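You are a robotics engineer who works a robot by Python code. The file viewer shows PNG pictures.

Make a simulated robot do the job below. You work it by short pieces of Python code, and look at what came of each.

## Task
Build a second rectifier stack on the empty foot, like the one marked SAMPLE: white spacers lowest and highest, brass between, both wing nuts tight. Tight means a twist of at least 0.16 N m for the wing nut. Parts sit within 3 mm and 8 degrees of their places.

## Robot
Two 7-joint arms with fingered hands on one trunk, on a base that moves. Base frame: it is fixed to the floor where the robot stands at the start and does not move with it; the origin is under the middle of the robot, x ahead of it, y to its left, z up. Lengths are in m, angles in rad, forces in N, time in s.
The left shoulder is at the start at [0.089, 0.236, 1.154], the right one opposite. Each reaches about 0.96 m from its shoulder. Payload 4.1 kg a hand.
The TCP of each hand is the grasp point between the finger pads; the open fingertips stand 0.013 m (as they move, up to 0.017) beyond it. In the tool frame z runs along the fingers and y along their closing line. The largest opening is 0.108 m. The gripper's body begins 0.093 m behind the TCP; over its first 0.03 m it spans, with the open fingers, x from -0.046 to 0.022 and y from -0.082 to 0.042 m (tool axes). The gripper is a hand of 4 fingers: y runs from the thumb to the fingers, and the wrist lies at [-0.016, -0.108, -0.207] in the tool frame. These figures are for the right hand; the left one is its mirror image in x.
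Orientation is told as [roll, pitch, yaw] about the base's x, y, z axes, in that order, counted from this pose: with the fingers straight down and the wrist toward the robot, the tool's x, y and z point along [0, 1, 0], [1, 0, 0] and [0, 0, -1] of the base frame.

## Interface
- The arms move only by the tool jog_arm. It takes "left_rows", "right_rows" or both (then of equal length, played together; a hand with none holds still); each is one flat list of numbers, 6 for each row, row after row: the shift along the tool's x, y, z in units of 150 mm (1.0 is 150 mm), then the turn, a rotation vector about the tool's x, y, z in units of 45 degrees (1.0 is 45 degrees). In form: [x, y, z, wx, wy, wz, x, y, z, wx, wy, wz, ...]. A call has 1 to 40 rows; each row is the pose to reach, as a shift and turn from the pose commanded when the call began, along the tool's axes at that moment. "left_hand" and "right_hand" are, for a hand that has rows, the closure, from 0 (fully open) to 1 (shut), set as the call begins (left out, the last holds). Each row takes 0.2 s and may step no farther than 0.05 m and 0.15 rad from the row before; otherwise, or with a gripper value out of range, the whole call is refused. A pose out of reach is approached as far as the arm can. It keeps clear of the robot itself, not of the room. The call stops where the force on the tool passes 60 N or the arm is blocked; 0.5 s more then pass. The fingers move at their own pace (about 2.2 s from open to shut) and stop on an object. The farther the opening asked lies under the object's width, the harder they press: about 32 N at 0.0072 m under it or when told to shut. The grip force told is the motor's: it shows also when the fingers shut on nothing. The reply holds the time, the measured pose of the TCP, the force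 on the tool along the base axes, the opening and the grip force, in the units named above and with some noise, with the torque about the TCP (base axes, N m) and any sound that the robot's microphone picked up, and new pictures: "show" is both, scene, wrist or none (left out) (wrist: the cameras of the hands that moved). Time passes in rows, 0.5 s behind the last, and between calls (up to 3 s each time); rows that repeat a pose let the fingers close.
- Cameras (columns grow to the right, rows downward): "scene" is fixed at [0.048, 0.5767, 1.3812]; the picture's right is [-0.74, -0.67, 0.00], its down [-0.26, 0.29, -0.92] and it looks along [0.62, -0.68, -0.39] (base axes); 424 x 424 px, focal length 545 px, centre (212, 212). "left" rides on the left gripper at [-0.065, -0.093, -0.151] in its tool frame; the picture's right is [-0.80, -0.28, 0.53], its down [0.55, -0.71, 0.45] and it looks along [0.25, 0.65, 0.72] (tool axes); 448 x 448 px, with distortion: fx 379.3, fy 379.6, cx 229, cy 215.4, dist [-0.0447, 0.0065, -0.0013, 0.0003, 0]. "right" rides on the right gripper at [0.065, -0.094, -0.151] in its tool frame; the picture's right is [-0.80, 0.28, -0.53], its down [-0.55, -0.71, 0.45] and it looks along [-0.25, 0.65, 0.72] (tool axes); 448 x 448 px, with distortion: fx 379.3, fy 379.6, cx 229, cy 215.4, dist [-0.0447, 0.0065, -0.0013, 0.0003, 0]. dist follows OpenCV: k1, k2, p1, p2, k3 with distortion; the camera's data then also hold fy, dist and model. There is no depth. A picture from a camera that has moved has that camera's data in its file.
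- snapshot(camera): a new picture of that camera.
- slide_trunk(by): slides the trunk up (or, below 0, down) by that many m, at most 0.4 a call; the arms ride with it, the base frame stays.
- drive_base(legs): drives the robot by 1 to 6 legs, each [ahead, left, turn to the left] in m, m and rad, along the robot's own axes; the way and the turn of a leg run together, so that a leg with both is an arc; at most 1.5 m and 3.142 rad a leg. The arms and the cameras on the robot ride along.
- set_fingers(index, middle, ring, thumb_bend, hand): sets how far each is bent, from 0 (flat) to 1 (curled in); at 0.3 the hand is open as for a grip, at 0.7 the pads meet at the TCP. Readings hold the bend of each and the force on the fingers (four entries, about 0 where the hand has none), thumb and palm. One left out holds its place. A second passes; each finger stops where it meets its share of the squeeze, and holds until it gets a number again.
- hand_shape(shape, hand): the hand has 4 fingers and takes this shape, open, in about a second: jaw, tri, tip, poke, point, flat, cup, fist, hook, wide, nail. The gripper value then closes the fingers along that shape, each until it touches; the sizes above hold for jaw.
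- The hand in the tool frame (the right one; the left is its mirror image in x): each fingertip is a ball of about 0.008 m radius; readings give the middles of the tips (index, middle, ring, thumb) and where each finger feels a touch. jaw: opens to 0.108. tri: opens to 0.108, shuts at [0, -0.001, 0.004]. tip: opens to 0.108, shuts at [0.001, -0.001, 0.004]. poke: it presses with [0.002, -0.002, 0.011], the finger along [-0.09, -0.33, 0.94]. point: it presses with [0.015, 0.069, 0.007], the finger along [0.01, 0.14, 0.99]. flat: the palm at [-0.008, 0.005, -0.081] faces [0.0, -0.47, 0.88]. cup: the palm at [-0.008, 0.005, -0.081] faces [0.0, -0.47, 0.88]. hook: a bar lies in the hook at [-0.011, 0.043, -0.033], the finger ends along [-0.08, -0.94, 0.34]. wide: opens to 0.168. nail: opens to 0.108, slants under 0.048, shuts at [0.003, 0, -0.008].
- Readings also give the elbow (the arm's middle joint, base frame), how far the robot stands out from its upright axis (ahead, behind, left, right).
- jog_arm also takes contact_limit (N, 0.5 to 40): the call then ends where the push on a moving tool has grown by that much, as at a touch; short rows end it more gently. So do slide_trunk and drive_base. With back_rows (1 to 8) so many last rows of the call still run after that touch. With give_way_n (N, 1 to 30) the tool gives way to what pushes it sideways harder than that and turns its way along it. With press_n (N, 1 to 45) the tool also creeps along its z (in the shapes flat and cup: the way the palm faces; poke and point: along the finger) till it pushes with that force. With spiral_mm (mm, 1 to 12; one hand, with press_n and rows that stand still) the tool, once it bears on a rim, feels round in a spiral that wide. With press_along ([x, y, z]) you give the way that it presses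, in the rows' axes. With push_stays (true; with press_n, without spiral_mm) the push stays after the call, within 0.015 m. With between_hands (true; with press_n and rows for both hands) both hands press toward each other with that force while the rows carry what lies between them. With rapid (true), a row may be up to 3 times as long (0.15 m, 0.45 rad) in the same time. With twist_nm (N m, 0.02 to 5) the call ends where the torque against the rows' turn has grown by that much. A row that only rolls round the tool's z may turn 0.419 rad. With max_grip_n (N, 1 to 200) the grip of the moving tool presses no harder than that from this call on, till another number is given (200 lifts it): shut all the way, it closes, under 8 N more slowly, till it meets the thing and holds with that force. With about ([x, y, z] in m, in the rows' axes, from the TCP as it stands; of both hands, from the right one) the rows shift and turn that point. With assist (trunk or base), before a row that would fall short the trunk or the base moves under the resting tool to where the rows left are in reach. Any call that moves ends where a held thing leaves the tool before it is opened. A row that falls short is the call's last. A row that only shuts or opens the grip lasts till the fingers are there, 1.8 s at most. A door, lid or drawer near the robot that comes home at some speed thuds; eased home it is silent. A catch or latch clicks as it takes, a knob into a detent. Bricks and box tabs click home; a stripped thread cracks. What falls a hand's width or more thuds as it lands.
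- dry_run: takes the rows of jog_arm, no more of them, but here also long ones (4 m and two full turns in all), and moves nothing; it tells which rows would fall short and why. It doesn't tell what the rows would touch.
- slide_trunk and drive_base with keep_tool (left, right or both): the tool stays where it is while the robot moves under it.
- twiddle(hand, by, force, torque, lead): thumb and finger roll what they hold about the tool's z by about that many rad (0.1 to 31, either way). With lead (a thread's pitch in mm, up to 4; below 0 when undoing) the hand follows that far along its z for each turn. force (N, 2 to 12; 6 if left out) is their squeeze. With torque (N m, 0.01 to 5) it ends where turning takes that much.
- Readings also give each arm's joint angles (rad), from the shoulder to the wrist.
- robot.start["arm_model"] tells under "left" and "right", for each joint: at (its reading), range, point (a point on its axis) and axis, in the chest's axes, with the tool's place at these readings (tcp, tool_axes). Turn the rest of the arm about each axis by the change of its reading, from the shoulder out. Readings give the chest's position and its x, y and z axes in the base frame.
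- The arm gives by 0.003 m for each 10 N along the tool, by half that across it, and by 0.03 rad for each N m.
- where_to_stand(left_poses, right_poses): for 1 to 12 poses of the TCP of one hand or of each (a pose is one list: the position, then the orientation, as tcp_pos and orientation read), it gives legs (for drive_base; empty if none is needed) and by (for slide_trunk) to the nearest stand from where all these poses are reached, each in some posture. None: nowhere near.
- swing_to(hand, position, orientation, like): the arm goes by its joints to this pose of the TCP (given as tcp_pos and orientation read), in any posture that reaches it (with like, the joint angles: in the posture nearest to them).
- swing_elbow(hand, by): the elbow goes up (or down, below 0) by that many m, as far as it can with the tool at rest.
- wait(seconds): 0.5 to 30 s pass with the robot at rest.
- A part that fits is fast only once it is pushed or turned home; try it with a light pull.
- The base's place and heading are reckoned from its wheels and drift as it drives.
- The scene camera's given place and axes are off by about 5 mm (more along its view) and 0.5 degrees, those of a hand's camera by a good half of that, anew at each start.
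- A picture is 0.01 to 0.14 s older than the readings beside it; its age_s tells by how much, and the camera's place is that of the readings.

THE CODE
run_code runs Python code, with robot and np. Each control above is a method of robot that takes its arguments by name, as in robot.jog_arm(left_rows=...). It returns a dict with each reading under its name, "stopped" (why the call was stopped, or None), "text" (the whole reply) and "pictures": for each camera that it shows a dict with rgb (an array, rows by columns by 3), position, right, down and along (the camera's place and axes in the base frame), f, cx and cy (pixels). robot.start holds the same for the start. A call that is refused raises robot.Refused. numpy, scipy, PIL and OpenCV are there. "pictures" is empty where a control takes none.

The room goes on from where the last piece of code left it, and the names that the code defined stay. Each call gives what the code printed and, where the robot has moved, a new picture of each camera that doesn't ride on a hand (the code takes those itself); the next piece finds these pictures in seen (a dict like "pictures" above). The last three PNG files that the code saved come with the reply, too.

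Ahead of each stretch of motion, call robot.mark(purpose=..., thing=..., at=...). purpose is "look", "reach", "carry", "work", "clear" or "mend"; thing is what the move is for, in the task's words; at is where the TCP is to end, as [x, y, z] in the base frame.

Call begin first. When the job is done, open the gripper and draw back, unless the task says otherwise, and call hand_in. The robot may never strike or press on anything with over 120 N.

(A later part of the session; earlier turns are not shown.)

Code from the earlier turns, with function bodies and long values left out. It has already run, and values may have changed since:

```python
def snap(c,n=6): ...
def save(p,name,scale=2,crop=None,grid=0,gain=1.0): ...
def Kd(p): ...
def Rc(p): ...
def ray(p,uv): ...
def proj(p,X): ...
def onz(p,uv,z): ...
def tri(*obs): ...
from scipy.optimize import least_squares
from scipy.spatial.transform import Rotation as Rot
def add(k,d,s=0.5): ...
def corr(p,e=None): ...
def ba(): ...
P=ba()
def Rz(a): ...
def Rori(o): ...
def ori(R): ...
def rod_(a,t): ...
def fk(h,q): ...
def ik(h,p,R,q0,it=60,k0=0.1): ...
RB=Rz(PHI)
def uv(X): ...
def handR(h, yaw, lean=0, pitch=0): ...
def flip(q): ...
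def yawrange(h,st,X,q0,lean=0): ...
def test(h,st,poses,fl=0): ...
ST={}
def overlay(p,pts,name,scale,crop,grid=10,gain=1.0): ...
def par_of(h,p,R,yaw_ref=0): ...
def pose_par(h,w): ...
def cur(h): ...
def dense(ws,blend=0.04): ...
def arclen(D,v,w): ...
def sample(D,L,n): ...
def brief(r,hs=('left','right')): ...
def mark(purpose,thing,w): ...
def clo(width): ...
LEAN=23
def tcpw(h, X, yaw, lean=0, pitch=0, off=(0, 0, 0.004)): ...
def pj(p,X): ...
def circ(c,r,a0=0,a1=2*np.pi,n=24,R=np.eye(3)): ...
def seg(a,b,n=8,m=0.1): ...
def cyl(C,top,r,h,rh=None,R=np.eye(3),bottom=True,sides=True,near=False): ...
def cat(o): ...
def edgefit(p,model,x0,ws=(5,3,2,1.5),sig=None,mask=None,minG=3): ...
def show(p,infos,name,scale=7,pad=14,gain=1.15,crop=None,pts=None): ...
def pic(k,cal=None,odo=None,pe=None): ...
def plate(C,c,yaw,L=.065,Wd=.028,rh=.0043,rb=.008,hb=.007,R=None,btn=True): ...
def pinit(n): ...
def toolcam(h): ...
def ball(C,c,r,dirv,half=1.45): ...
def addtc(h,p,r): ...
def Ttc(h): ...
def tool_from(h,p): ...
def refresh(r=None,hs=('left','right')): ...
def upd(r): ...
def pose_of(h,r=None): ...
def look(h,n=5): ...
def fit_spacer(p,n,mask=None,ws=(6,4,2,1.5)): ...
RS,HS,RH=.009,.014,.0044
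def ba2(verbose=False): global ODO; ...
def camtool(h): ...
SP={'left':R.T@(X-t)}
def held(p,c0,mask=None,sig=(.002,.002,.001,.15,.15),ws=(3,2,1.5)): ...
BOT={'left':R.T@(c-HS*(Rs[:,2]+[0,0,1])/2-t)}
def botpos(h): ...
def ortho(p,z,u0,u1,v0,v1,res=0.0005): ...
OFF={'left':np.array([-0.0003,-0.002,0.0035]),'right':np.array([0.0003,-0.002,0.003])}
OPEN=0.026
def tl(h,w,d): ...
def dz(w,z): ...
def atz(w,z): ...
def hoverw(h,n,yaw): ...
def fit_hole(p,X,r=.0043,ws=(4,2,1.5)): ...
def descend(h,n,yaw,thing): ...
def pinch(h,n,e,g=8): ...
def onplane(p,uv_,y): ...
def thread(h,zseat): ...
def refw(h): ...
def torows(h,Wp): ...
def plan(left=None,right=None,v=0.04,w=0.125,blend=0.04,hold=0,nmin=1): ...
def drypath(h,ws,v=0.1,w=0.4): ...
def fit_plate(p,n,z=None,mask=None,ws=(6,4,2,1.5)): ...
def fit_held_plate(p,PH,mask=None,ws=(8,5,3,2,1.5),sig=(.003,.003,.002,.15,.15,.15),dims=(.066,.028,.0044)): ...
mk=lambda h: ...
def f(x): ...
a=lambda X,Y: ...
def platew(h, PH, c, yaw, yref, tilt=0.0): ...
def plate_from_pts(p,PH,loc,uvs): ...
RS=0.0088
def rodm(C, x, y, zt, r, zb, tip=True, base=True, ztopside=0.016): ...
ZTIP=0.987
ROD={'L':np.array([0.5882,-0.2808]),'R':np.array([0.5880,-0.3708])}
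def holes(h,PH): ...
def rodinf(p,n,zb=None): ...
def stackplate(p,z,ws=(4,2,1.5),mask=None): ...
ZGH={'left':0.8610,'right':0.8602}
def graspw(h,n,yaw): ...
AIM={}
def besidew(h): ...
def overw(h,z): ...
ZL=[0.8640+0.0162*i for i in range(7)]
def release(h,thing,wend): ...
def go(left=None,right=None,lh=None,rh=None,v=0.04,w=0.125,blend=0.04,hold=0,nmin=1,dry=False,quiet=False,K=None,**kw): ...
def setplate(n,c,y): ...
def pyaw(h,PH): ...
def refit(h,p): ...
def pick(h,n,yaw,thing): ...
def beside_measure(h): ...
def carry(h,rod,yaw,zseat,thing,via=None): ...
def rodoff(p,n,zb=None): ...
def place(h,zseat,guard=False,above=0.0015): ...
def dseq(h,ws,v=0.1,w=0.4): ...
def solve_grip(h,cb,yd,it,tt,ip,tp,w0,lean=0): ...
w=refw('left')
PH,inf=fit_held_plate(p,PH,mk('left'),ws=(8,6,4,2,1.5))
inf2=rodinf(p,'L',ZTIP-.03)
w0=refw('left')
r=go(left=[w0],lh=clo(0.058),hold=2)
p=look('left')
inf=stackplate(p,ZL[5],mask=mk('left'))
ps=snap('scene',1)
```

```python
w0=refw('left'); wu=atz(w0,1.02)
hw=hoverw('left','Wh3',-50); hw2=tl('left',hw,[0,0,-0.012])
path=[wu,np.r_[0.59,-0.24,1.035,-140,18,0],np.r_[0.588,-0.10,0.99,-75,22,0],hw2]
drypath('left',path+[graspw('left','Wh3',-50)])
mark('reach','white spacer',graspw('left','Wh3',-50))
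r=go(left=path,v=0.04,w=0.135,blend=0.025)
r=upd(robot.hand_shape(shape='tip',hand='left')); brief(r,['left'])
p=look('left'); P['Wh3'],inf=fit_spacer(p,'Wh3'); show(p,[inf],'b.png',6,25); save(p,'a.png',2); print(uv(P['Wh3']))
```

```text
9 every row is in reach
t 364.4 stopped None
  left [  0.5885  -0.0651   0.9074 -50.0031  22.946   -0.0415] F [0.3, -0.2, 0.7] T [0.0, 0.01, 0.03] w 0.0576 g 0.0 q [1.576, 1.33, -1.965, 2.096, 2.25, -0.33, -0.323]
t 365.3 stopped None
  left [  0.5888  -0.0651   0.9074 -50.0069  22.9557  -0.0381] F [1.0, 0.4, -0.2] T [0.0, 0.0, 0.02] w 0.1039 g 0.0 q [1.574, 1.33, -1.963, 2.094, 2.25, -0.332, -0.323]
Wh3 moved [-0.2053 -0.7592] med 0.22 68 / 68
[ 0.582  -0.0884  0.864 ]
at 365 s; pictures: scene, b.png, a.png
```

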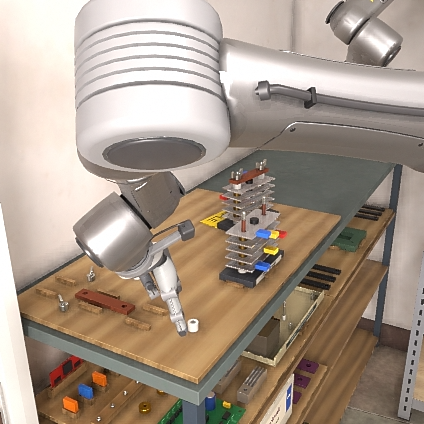

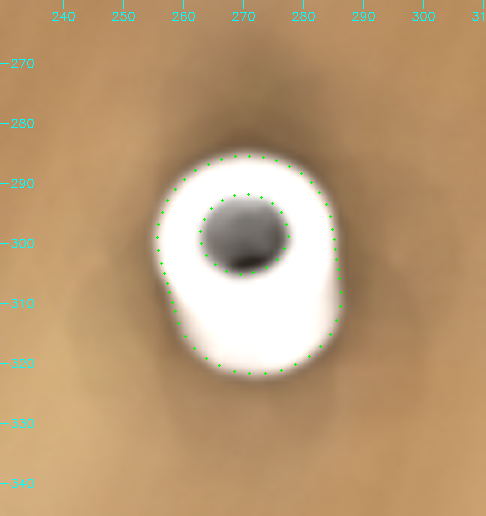

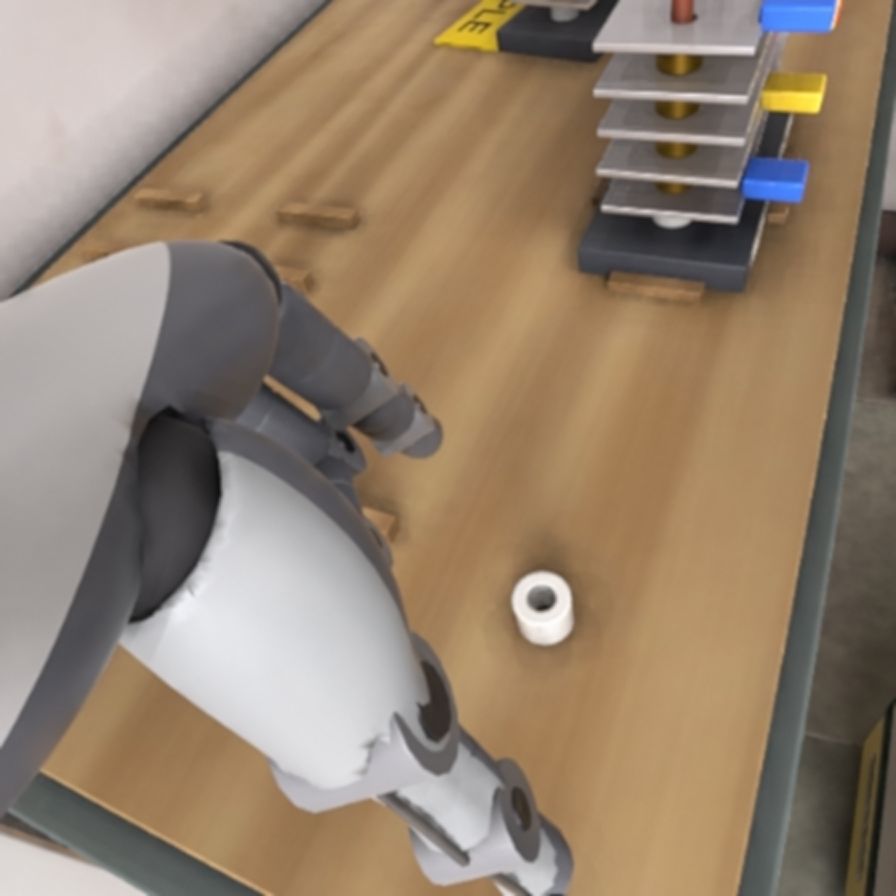

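```python
def pick(h,n,yaw,thing,narrow=False):
    w=graspw(h,n,yaw); mark('reach',thing,w)
    kw={h[0]+'h':clo(OPEN),'v':0.0065} if narrow else dict(v=0.013)
    r=go(**{h:[tl(h,w,[0,0,-0.017]),w]},blend=0.008,quiet=True,**kw)
    p=look(h); X,inf=fit_spacer(p,n,mask=lambda u,X:u[:,1]<312); P[n]=X
    t,R=pose_of(h); e=uv(t+R@OFF[h])-np.r_[uv(X)[:2],ZGH[h]]; F=r[h+'_force'][2]; print('pinch err mm',e*1000,'F',F,r.get(h+'_touch'),r[h+'_width'])
    assert np.linalg.norm(e[:2])<0.005 and F<12 and e[2]<0.005
    w=refw(h); w[:2]-=0.7*e[:2]; w[2]+=(F-1.0)*0.0003 if F>2.0 else (0.0002 if r.get(h+'_touch') else -0.5*min(max(e[2],0),0.002))
    r=go(**{h:[w],h[0]+'h':1.0},nmin=1,hold=3,max_grip_n=8); print(r[h+'_finger forces'],r.get(h+'_touch'))
    p=look(h); inf=refit(h,p); show(p,[inf],'c.png',6,25,1.0); return p,inf
W=dseq('left',[graspw('left','Wh3',-50),np.r_[0.585,-0.09,0.94,-50,23,0],np.r_[0.59,-0.26,1.01,-35,23,0],np.r_[0.59,-0.28,0.96,-35,23,0],np.r_[0.68,-0.2,1.01,-35,23,0],graspw('left','Wh1',-35),np.r_[0.76,-0.19,0.96,-35,23,0],np.r_[0.59,-0.35,1.01,-35,23,0]],v=0.05,w=0.15)
p,inf=pick('left','Wh3',-50,'white spacer',narrow=True)
```

```text
left 21 every row is in reach
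Wh3 moved [-0.559   1.4384] med 0.27 51 / 68
pinch err mm [-0.2059 -0.0859  1.6626] F -0.1 None 0.0272
t 369.8 stopped None
  left [  0.5855  -0.0862   0.8621 -50.0035  22.8431  -0.1084] F [-0.4, -0.1, -0.2] T [-0.02, 0.01, 0.0] w 0.0163 g 8.4 q [1.545, 1.216, -2.046, 2.082, 2.176, -0.187, -0.272]
[6.6, 0.0, 0.1, 0.1, 6.7, 0.0] [[-0.0021, 0.0073, 0.0041], None, None, [0.0011, -0.0093, 0.0021]]
in tool [-0.0029 -0.0015 -0.0008] touch y -0.001 med 0.22 42
at 370 s; pictures: scene, c.png
```

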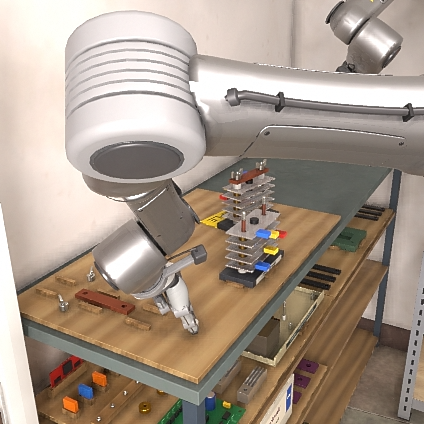

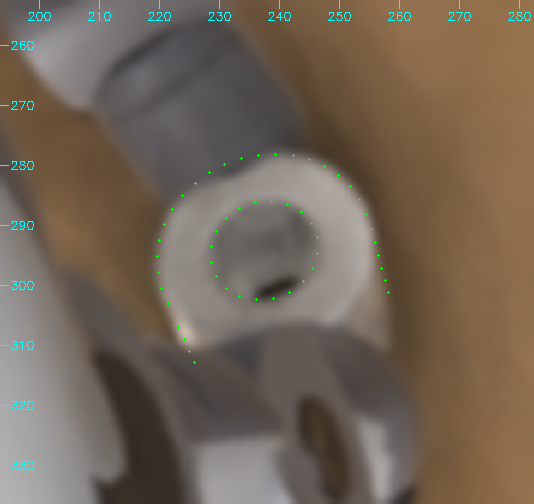

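```python
w0=refw('left')
res=carry('left','L',-45,ZL[5],'white spacer',via=[dz(w0,0.09)+[0.003,-0.01,0,0,0,0],np.r_[0.597,-0.18,1.022,-47,23,0]]); print(res)
```

```text
t 373.0 stopped None
  left [  0.6036  -0.2557   1.0092 -45.1076  22.968    0.1704] F [-0.9, 0.6, -0.7] T [-0.03, 0.04, 0.02] w 0.0163 g 8.2 q [2.187, 0.801, -2.33, 2.187, 2.379, 0.108, 0.197]
[6.4, 0.0, 0.0, 0.0, 6.4, 0.0] [[-0.0008, 0.0076, 0.004], None, None, [0.0011, -0.0097, 0.0016]]
held: shift [-0.   0.1 -0. ] tilt [-1.7 -1.7] med 0.12 top [-0.0028 -0.0016 -0.0009] touch y -0.0011 -> [-0.0028 -0.0015 -0.0007]
rod L seen off by [-0.   1.7] med 0.2
{'ok': np.True_}
at 373 s; pictures: scene, a.png
```

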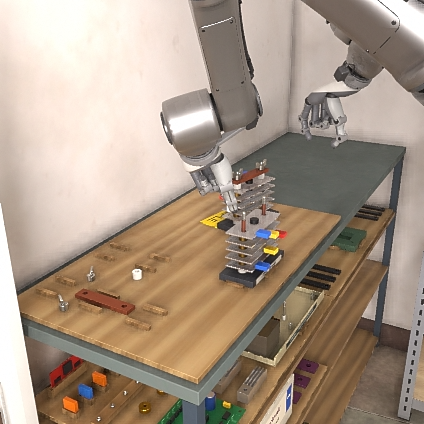

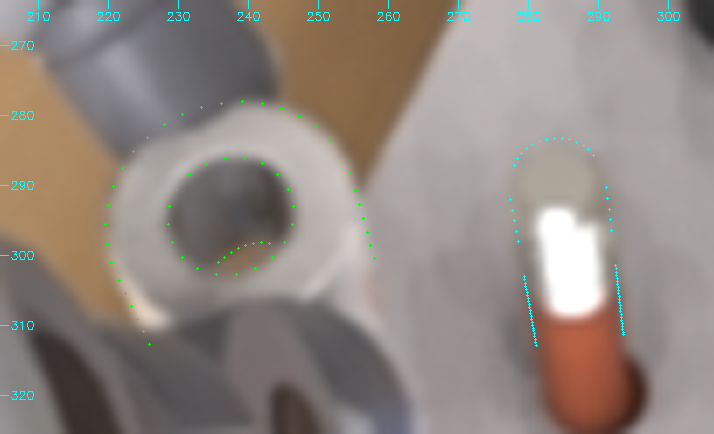

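```python
ok=place('left',ZL[5],above=0.003)
print(ok,cur('left'),ST['left_joint angles'])
p=look('left'); save(p,'a.png',2)
```

```text
over: err [-0.4 -0.3  3.1]
threaded None err [ -1.4   0.1 -15.3] [-1.2, 0.0, -0.5] [2.4, 0.0, 0.0, 0.1, 2.5, 0.1] [[-0.0008, 0.0085, 0.0042], None, None, [0.0017, -0.0089, 0.0018]]
down None err [-0.9 -0.4  3.3] [-0.6, 0.5, 0.2] [2.4, 0.1, 0.1, 0.0, 2.3, 0.0]
True [  0.5898  -0.2794   0.9641 -45.223   22.9889   0.1012] [2.155, 0.641, -2.388, 2.185, 2.443, 0.281, 0.171]
at 377 s; pictures: scene, b.png, a.png
```

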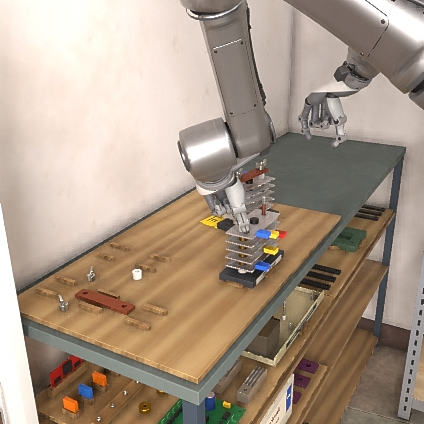

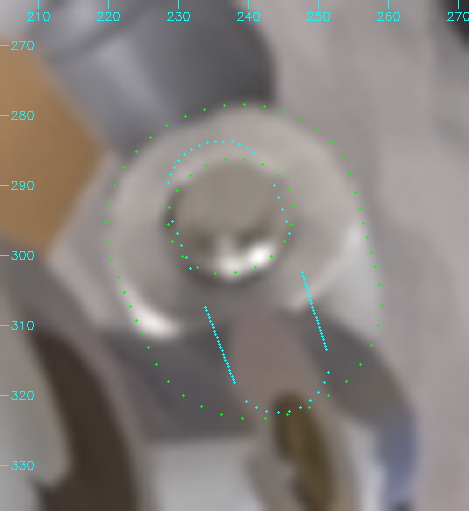

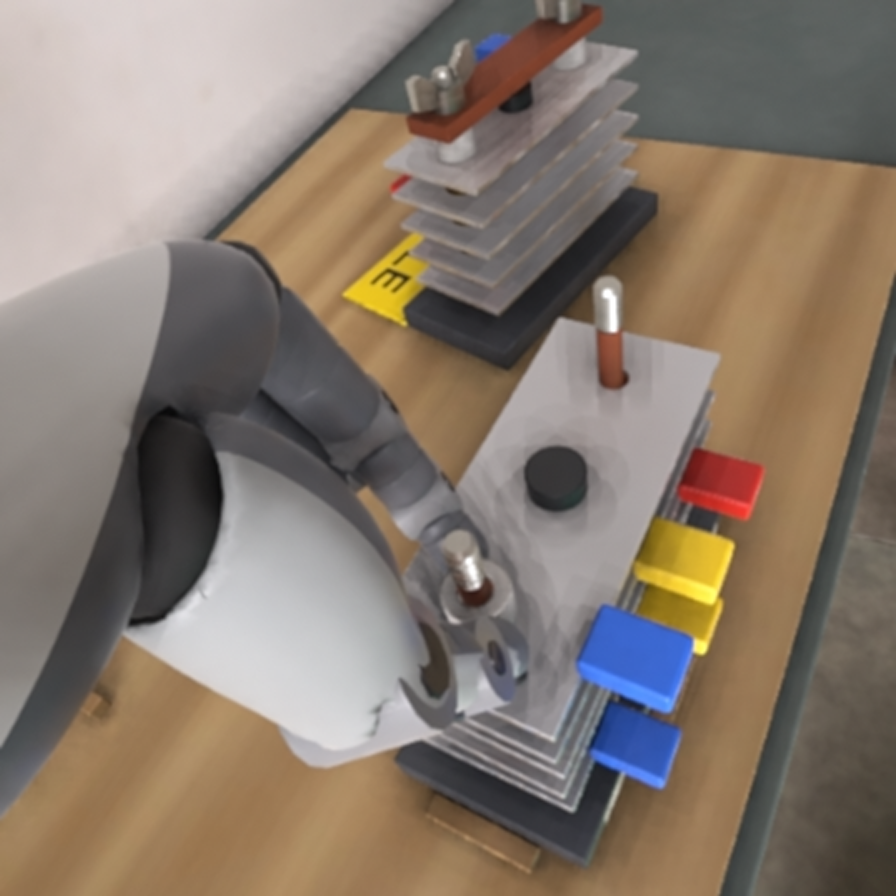

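```python
w0=refw('left'); wu=tl('left',w0,[0,0,-0.035])
hw=hoverw('left','Wh1',-40)
path=[wu,np.r_[0.68,-0.215,1.0,-43,23,0],dz(hw,0.025)+[-0.012,0,0,0,0,0],hw]
W=dseq('left',path+[graspw('left','Wh1',-40),np.r_[0.76,-0.19,0.96,-40,23,0],np.r_[0.60,-0.345,1.01,-40,23,0],np.r_[0.59,-0.37,0.96,-40,23,0]],v=0.05,w=0.15)
r=release('left','white spacer',wu); print(r['left_finger forces'],r.get('left_touch'))
mark('reach','white spacer',graspw('left','Wh1',-40))
r=go(left=path,v=0.038,blend=0.02)
p=look('left'); P['Wh1'],inf=fit_spacer(p,'Wh1'); show(p,[inf],'b.png',6,25,1.0); save(p,'a.png',2); print(uv(P['Wh1']))
```

```text
left 16 every row is in reach
[0.1, 0.0, 0.0, 0.1, 0.0, 0.0] None
t 381.8 stopped None
  left [  0.7677  -0.1617   0.8965 -39.7015  23.094   -0.5384] F [-0.1, 0.0, 0.3] T [-0.04, -0.01, 0.02] w 0.0267 g 0.0 q [1.524, 0.904, -1.81, 1.555, 2.255, -0.394, -0.091]
Wh1 moved [-0.1003  0.1527] med 0.21 68 / 68
[ 0.7677 -0.1813  0.864 ]
at 382 s; pictures: scene, b.png, a.png
```

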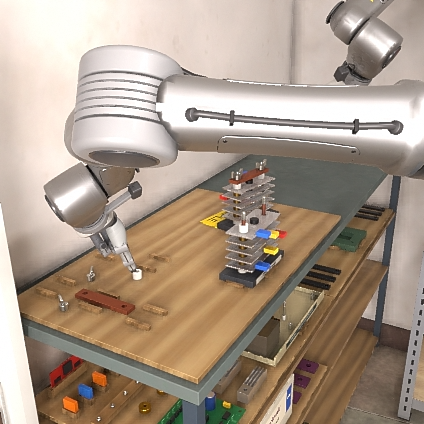

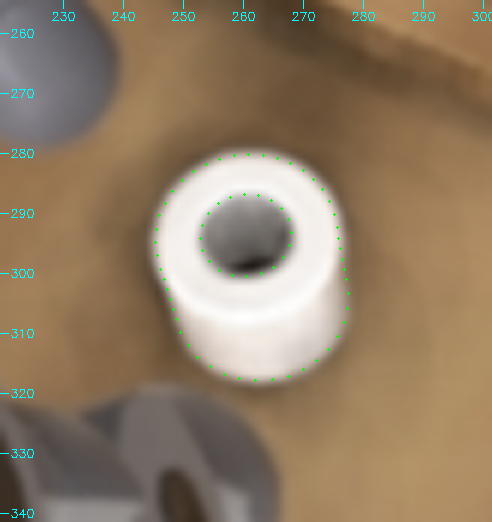

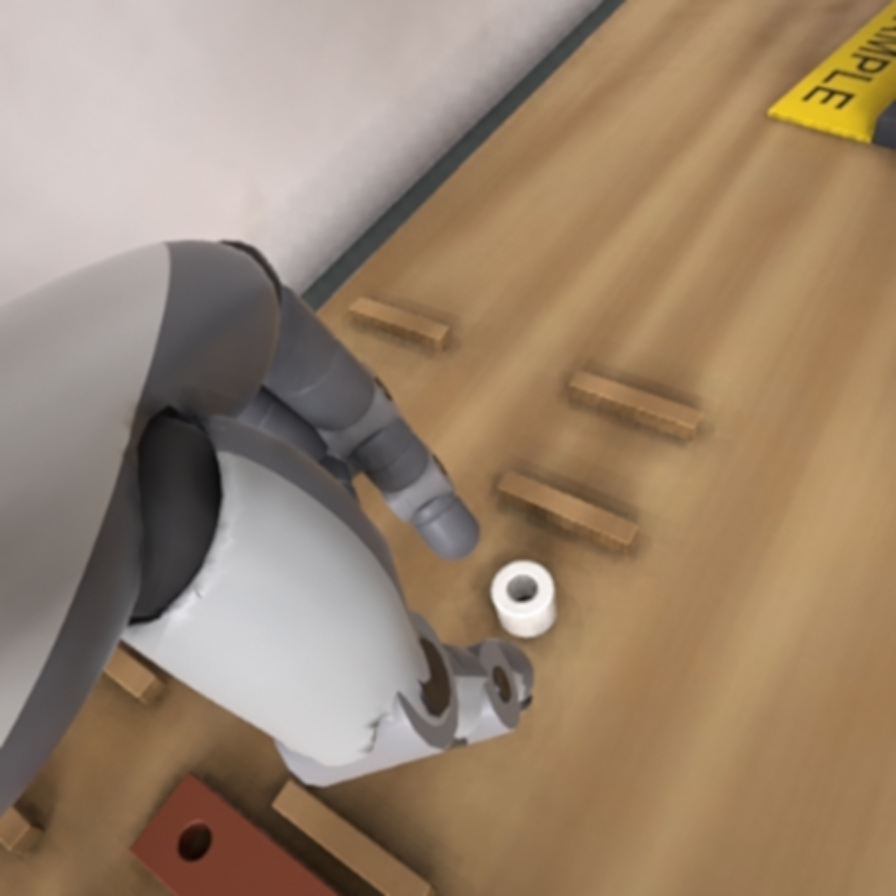

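```python
pBar1=p
p,inf=pick('left','Wh1',-40,'white spacer')
```

```text
Wh1 moved [-1.8041 -0.2773] med 0.33 49 / 68
pinch err mm [ 1.4947 -0.9708 -0.6253] F 1.4 [None, None, None, [0.007, -0.0231, 0.0116]] 0.0271
t 384.6 stopped None
  left [  0.7703  -0.1793   0.8652 -39.7672  22.84    -0.0943] F [-1.9, 0.5, 3.8] T [0.04, 0.09, 0.01] w 0.013 g 8.2 q [1.48, 0.836, -1.815, 1.51, 2.22, -0.346, -0.077]
[4.6, 0.0, 0.0, 0.0, 8.0, 0.0] [[-0.0023, 0.0056, 0.0052], None, None, [0.0027, -0.015, 0.0071]]
in tool [-0.0024 -0.0027  0.0024] touch y -0.0047 med 0.29 35
at 385 s; pictures: scene, c.png
```

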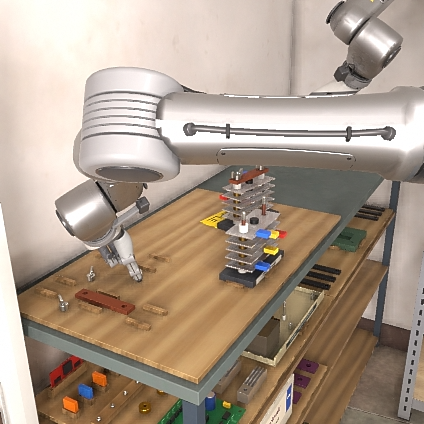

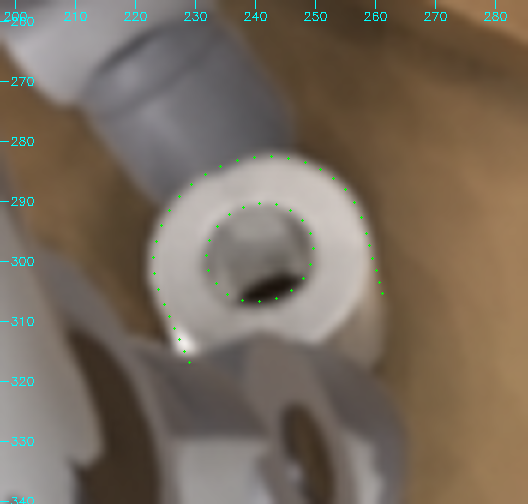

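```python
w0=refw('left'); mark('carry','white spacer',tcpw('left',np.r_[ROD['R'],ZL[5]+HS],-40,LEAN,0,SP['left']))
r=go(left=[dz(w0,0.025)],v=0.009); print(r['left_finger forces'],r.get('left_touch'),r['left_fingertips'])
p=look('left'); t,R=p['tool']; show(p,[dict(u=pj(p,cat(cyl(p['position'],t+R@SP['left'],RS,HS,RH))[0]))],'a.png',7,20,1.0)
```

```text
t 386.0 stopped None
  left [  0.7686  -0.1821   0.8877 -39.8666  22.9122   0.0896] F [0.6, 0.7, -0.5] T [0.03, 0.01, 0.0] w 0.0116 g 3.3 q [1.536, 0.862, -1.838, 1.548, 2.246, -0.349, -0.063]
[4.0, 0.1, 0.0, 0.0, 4.0, 0.0] [[-0.002, 0.0067, 0.0052], None, None, [-0.0011, -0.0111, 0.0045]] [[-0.0004, 0.0118, 0.0034], [0.0094, -0.0026, -0.0598], [0.0271, -0.0059, -0.0686], [-0.0001, -0.0169, 0.0031]]
at 386 s; pictures: scene, a.png
```

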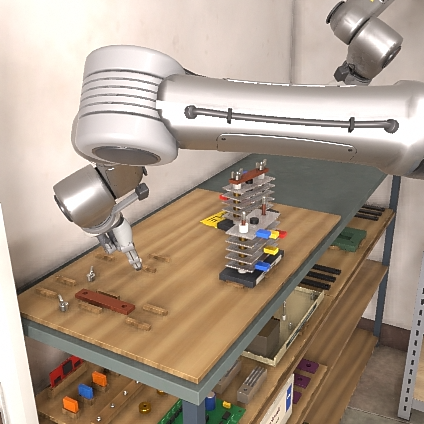

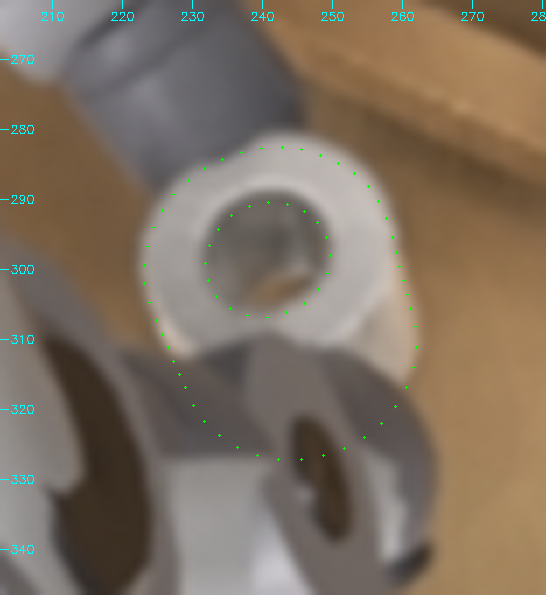

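```python
SP['left']=onplane(p,(240.5,296.5),-0.0022); print(SP['left'])
w0=refw('left')
res=carry('left','R',-40,ZL[5],'white spacer',via=[dz(w0,0.06)+[-0.01,-0.01,0,0,0,0],np.r_[0.68,-0.27,1.022,-40,23,0]]); print(res)
```

```text
[-0.003  -0.0022  0.0014]
t 388.8 stopped None
  left [  0.6033  -0.3453   1.0116 -39.9064  22.8798   0.055 ] F [0.1, -0.3, -0.6] T [0.03, -0.03, -0.01] w 0.0096 g 3.7 q [2.309, 0.492, -2.344, 2.119, 2.62, 0.274, 0.3]
[3.5, 0.0, 0.0, 0.0, 3.6, 0.0] [[-0.0022, 0.0074, 0.0055], None, None, [0.0001, -0.0104, 0.0041]]
held: shift [-0.1 -0.5  0. ] tilt [-0.6  5.3] med 0.3 top [-0.0035 -0.0021  0.0016] touch y -0.0015 -> [-0.0034 -0.002   0.0017]
rod R seen off by [ 0.7 -0.4] med 0.59
{'ok': np.True_}
at 389 s; pictures: scene, a.png
```

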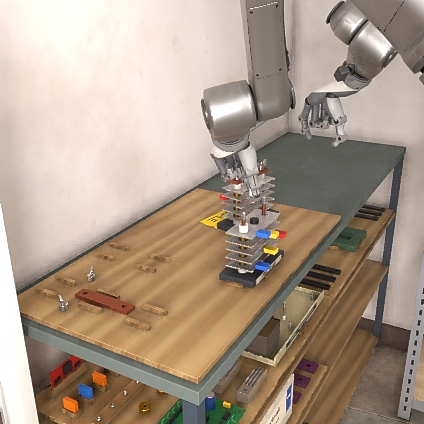

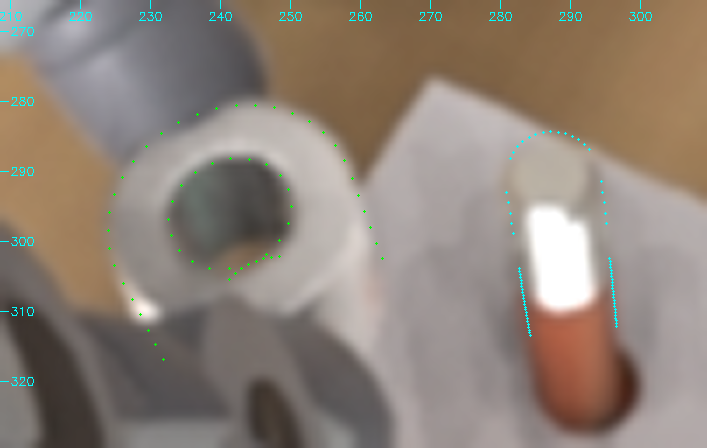

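```python
ok=place('left',ZL[5],above=0.003)
print(ok,cur('left'),ST['left_joint angles'])
p=look('left'); save(p,'a.png',2)
```

```text
over: err [ 0.1 -1.5  2.1]
t 391.4 stopped stopped in row 5 (left hand): the force on the tool changed by as much as was asked; the commanded pose now lies on the row's line, as far along as the tool got
  left [  0.5943  -0.3705   0.9992 -39.7684  22.8522   0.0032] F [0.3, 0.2, -0.7] T [0.0, 0.02, 0.02] w 0.0097 g 6.3 q [2.318, 0.407, -2.335, 2.103, 2.665, 0.321, 0.316]
threaded stopped in row 5 (left hand): the force on the tool changed by as much as was asked; the commanded pose now lies on the row's line, as far along as the tool got err [ 1.3 -1.1 -2.1] [0.3, 0.2, -0.7] [6.0, 0.0, 0.0, 0.1, 5.8, 0.0] [[-0.0012, 0.0064, 0.0043], None, None, [0.0004, -0.011, 0.0042]]
False [  0.5943  -0.3705   0.9992 -39.7684  22.8522   0.0032] [2.318, 0.407, -2.335, 2.103, 2.665, 0.321, 0.316]
at 391 s; pictures: scene, a.png
```

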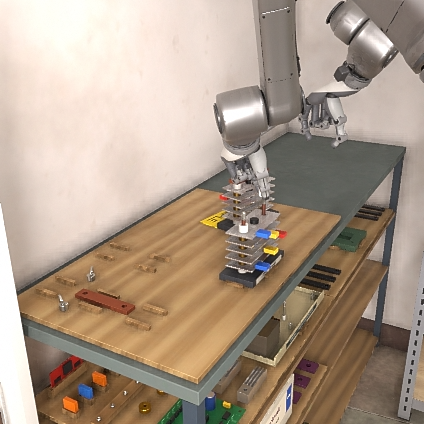

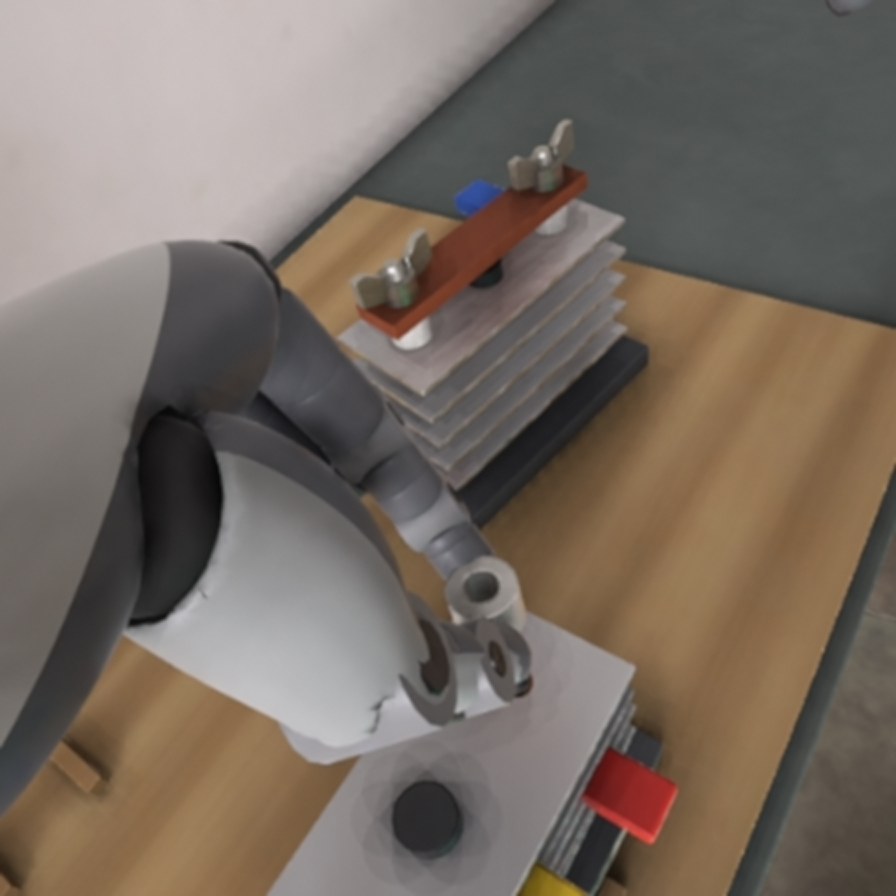

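```python
t,R=p['tool']; show(p,[dict(u=pj(p,cat(cyl(p['position'],t+R@SP['left'],RS,HS,RH))[0])),rodinf(p,'R',ZTIP-.04)],'a.png',9,14,1.0)
ps=snap('scene',1); save(ps,'b.png',10,crop=(230,160,295,235))
c0=t+R@SP['left']; u0=pj(p,c0)[0]
m=lambda u,X:(u[:,1]<u0[1]+9)|(u[:,0]>u0[0]+14)&(u[:,1]<u0[1]+16)
def mod(x):
    Rm=Rot.from_rotvec([x[3],x[4],0]).as_matrix(); top=c0+x[:3]; return cyl(p['position'],top,RS,HS,RH,Rm,bottom=False,near=False)
x,inf=edgefit(p,mod,np.zeros(5),ws=(4,2.5,1.5),sig=np.array([.002,.002,.0005,.1,.1]),mask=m); print(x[:3]*1000,np.degrees(x[3:]),inf['med']); show(p,[inf],'c.png',9,14,1.0)
print(uv(Rot.from_rotvec([x[3],x[4],0]).as_matrix()[:,2]))
```

```text
[-0.9793  0.7078  5.2418] [4.01   7.5398] 0.2028058816226178
[ 0.1124 -0.097   0.9889]
at 391 s; pictures: a.png, b.png, c.png
```

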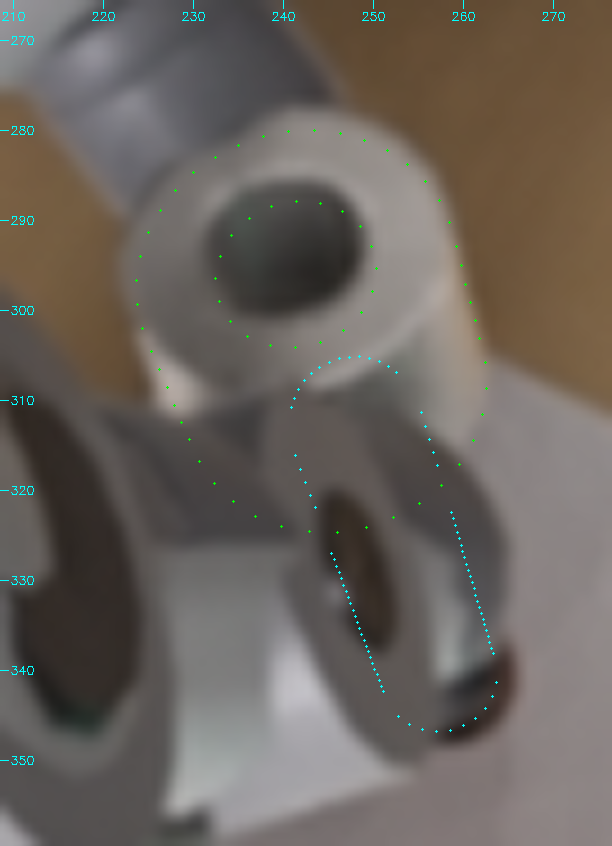

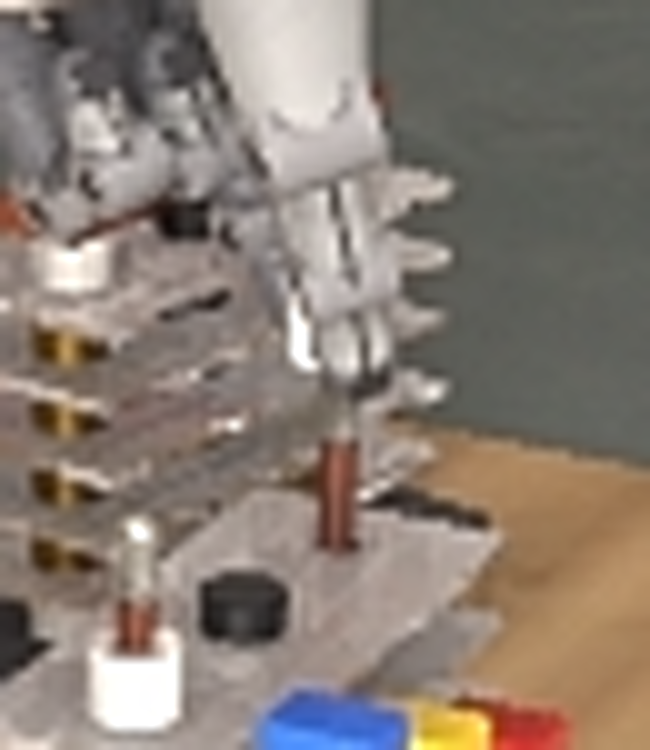

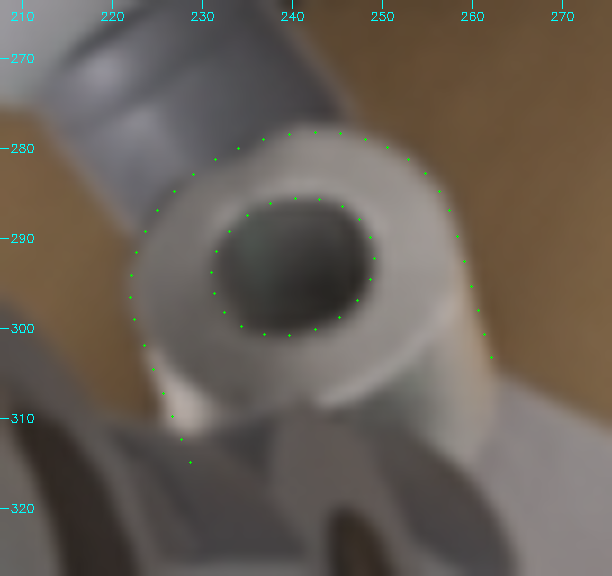

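```python
ax=Rot.from_rotvec([x[3],x[4],0]).as_matrix()[:,2]
utop=pj(p,c0+x[:3])[0]
for ytop in (-0.0022,-0.0014,-0.0006):
    sp=onplane(p,utop,ytop); top=t+R@sp; bot=top-0.015*ax
    print(ytop,sp*1000,'bottom rel rod',(uv(bot)-np.r_[ROD['R'],ZTIP])*1000)
print('hole in plate',uv(onz(p,(259.0,342.0),0.9487))[:2]-ROD['R'])
print(AIM['left']-ROD['R'],refw('left'),cur('left'))
print(uv(onz(ps,(263.9,214.3),0.9487)),pj(ps,RB@np.r_[ROD['R'],ZTIP]),pj(ps,RB@np.r_[ROD['L'],ZTIP]))
```

```text
-0.0022 [-4.6427 -2.2    -1.5832] bottom rel rod [0.6225 0.311  0.6113]
-0.0014 [-4.0993 -1.4    -0.2644] bottom rel rod [ 1.2302 -0.2096 -0.815 ]
-0.0006 [-3.5559 -0.6     1.0544] bottom rel rod [ 1.8378 -0.7302 -2.2413]
hole in plate [-0.0019  0.0008]
[ 0.0004 -0.0002] [  0.5943  -0.3705   0.9992 -39.7684  22.8522   0.0032] [  0.5943  -0.3705   0.9992 -39.7684  22.8522   0.0032]
[ 0.5711 -0.3702  0.9487] [[256.9589 194.8163]] [[236.3475 210.2868]]
at 391 s; pictures: none, as the robot has not moved
```

```python
sp=onplane(p,utop,-0.0016); axt=R.T@ax; BOT['left']=sp-0.015*axt; SP['left']=sp
def upright(h,axt,yaw,frac=1.0):
    s=least_squares(lambda q:(RB.T@handR(h,yaw,q[0],q[1])@axt)[:2],[LEAN,0.]); return LEAN+frac*(s.x[0]-LEAN),frac*s.x[1]
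ln,pt=upright('left',axt,-40,0.85); print(ln,pt)
aim=ROD['R']+np.array([-0.0007,0.0004])
ow=lambda z:tcpw('left',np.r_[aim,z],-40,ln,pt,BOT['left'])
mark('mend','white spacer',ow(ZL[5]))
w0=refw('left')
r=go(left=[dz(w0,0.003),ow(ZTIP+0.003)],v=0.004,w=0.04,blend=0.002)
print('mouth rel aim',(botpos('left')-np.r_[aim,ZTIP])*1000)
p=look('left'); t,R=p['tool']; show(p,[dict(u=pj(p,cat(cyl(p['position'],t+R@SP['left'],RS,0.015,RH,Rot.align_vectors([R@axt],[[0,0,1]])[0].as_matrix()))[0])),rodinf(p,'R',0.9487)],'a.png',9,14,1.0)
ps=snap('scene',1); save(ps,'b.png',10,crop=(230,160,295,235))
```

```text
22.77775737901543 7.877180171924532
t 393.8 stopped None
  left [  0.5888  -0.3679   1.0034 -40.1644  22.869    7.5862] F [0.6, -0.4, 0.1] T [-0.01, 0.0, 0.0] w 0.0122 g 3.8 q [2.339, 0.382, -2.368, 2.187, 2.744, 0.545, 0.251]
mouth rel aim [-2.5473  0.9267  3.3738]
at 394 s; pictures: scene, a.png, b.png
```

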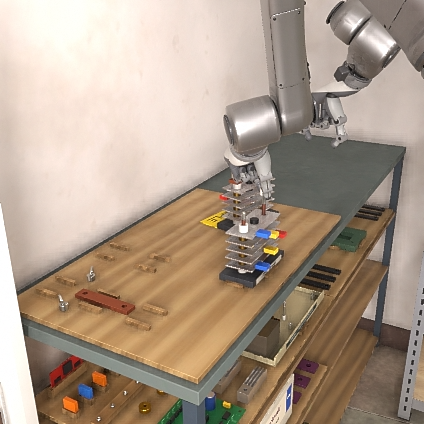

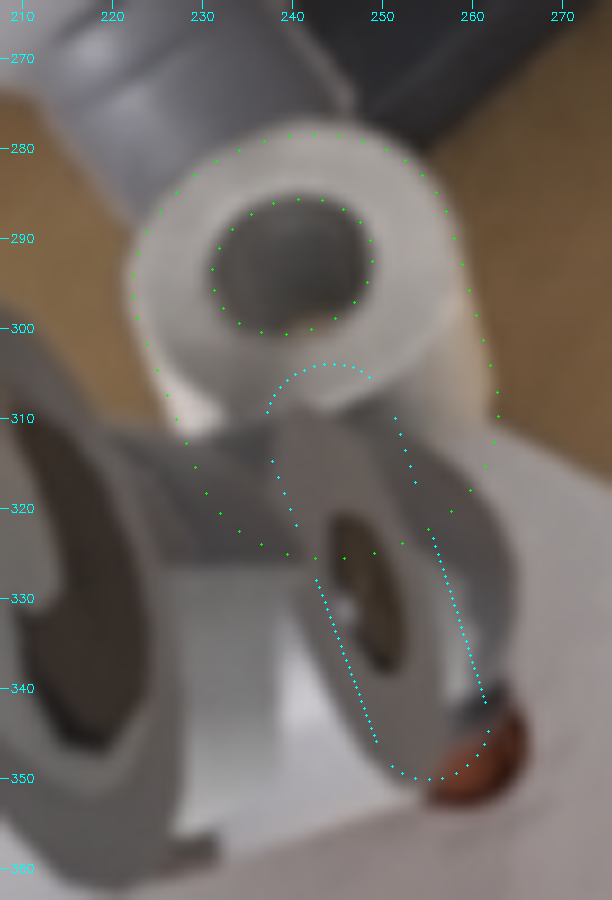

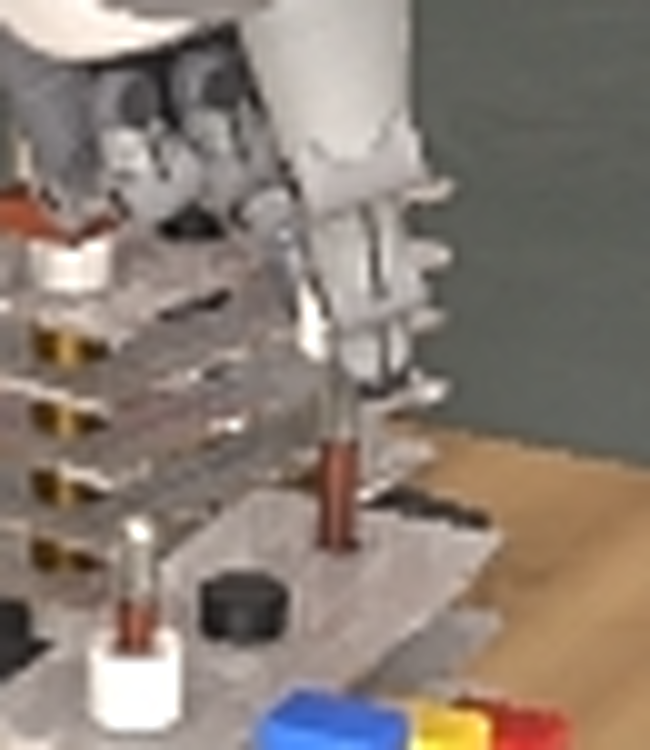

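```python
save(p,'a.png',16,crop=(240,325,285,365),grid=5)
c0=t+R@SP['left']; u0=pj(p,c0)[0]
x,inf=edgefit(p,mod,np.zeros(5),ws=(3,2,1.5),sig=np.array([.001,.001,.0002,.1,.1]),mask=lambda u,X:(u[:,1]<u0[1]+12)|(u[:,0]>u0[0]+14)&(u[:,1]<u0[1]+20)); print(x[:3]*1000,np.degrees(x[3:]),inf['med']); show(p,[inf],'c.png',9,14,1.0)
ax=Rot.from_rotvec([x[3],x[4],0]).as_matrix()[:,2]; print(uv(ax))
xr,infr=edgefit(p,lambda q:[circ(np.r_[q,0.9487],0.0044,0,2*np.pi,40)],onz(p,(258.3,346),0.9487)[:2],ws=(2,1.5),mask=lambda u,X:(u[:,0]+u[:,1]>607)); print(uv(np.r_[xr,0])[:2]-ROD['R'],infr['med'],infr['n']); show(p,[infr],'b.png',16,12)
sp=onplane(p,pj(p,c0+x[:3])[0],-0.0016); bot=t+R@sp-0.015*ax
print('mouth - hole',(uv(bot)-uv(np.r_[xr,ZTIP]))*1000, 'ref-cur',refw('left')-cur('left'))
```

```text
[0.0291 0.0939 0.2012] [-2.3518 -1.4806] 0.2663413278266614
[-0.0161  0.0457  0.9988]
[-0.0024  0.0002] 0.03259146791359887 17
mouth - hole [-0.2134  0.345   3.6073] ref-cur [ 0.0019 -0.0007 -0.0003  0.1233 -0.0684  0.2182]
at 394 s; pictures: a.png, c.png, b.png
```

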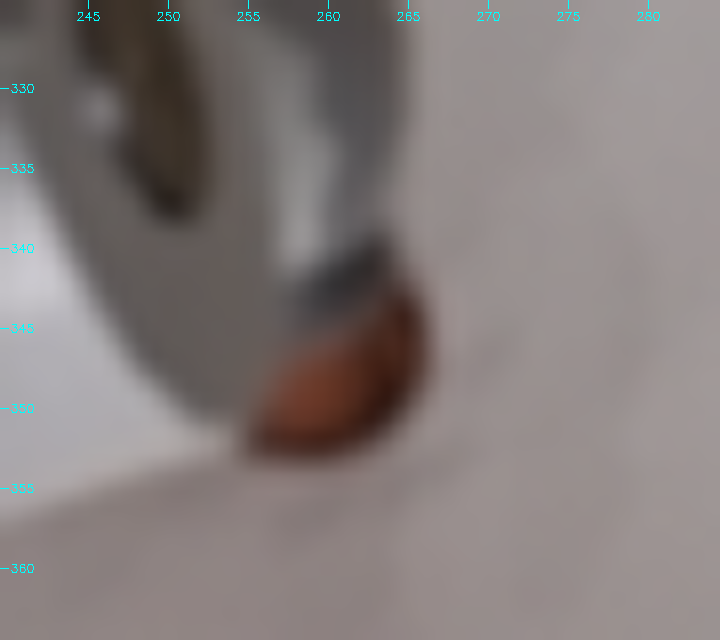

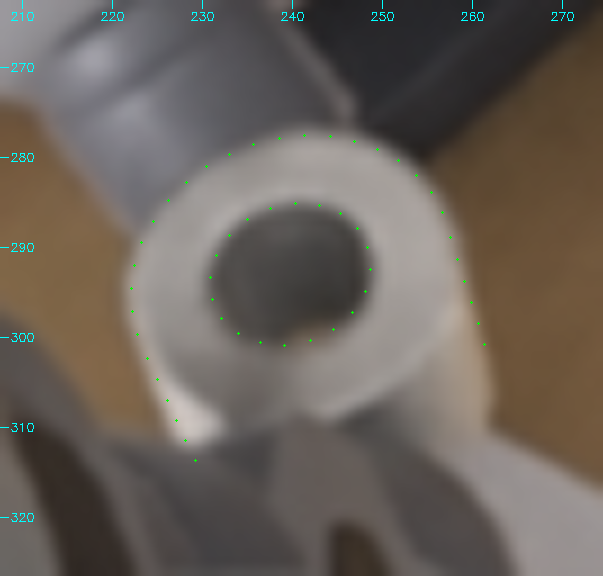

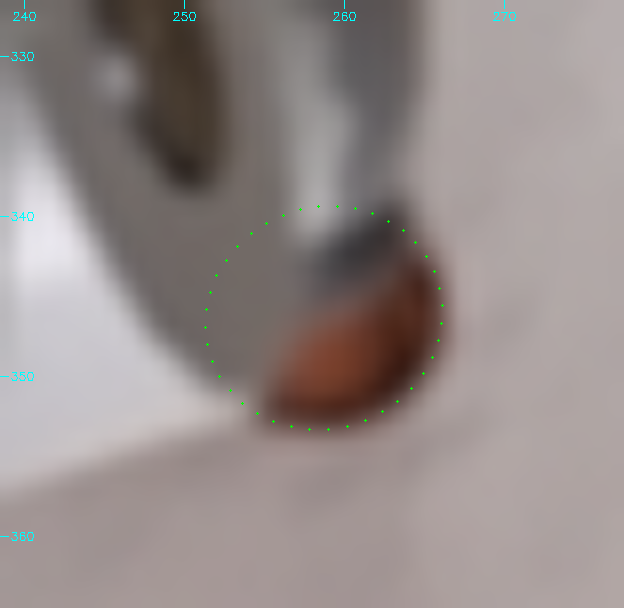

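```python
w=refw('left'); w[0]+=0.0003; w[1]-=0.0002
mark('carry','white spacer',dz(w,-0.038))
r=go(left=[dz(w,-0.002),dz(w,-0.020)],v=0.004,blend=0.001,contact_limit=4); print(r['left_finger forces'],r.get('left_touch'),(botpos('left')-np.r_[aim,ZTIP])*1000)
p=look('left'); save(p,'a.png',7,crop=(200,260,290,360))
if not r['stopped']:
    w=refw('left'); r=go(left=[dz(w,ZL[5]+0.004-botpos('left')[2])],v=0.005,contact_limit=4); print(r['left_finger forces'],r.get('left_touch'),(botpos('left')-np.r_[aim,ZL[5]])*1000)
    p=look('left'); save(p,'b.png',2)
```

```text
t 395.7 stopped None
  left [  0.5903  -0.3683   0.9837 -40.1083  22.9591   7.5972] F [0.8, -0.8, 0.8] T [-0.01, -0.01, 0.0] w 0.0122 g 3.9 q [2.299, 0.354, -2.377, 2.175, 2.747, 0.578, 0.234]
[4.0, 0.0, 0.1, 0.0, 3.6, 0.0] [[-0.0014, 0.0074, 0.0044], None, None, [0.0009, -0.0094, 0.0043]] [ -1.034    0.5476 -16.3116]
t 397.5 stopped None
  left [  0.5909  -0.368    0.9656 -40.3569  23.054    7.9545] F [0.6, -0.6, -0.1] T [-0.03, -0.01, -0.04] w 0.0121 g 3.4 q [2.255, 0.332, -2.384, 2.161, 2.744, 0.614, 0.215]
[4.2, 0.1, 0.1, 0.0, 4.0, 0.1] [[-0.0013, 0.0074, 0.0035], None, None, [0.001, -0.0109, 0.0051]] [-0.3545  0.7355  4.1153]
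at 398 s; pictures: scene, a.png, b.png
```

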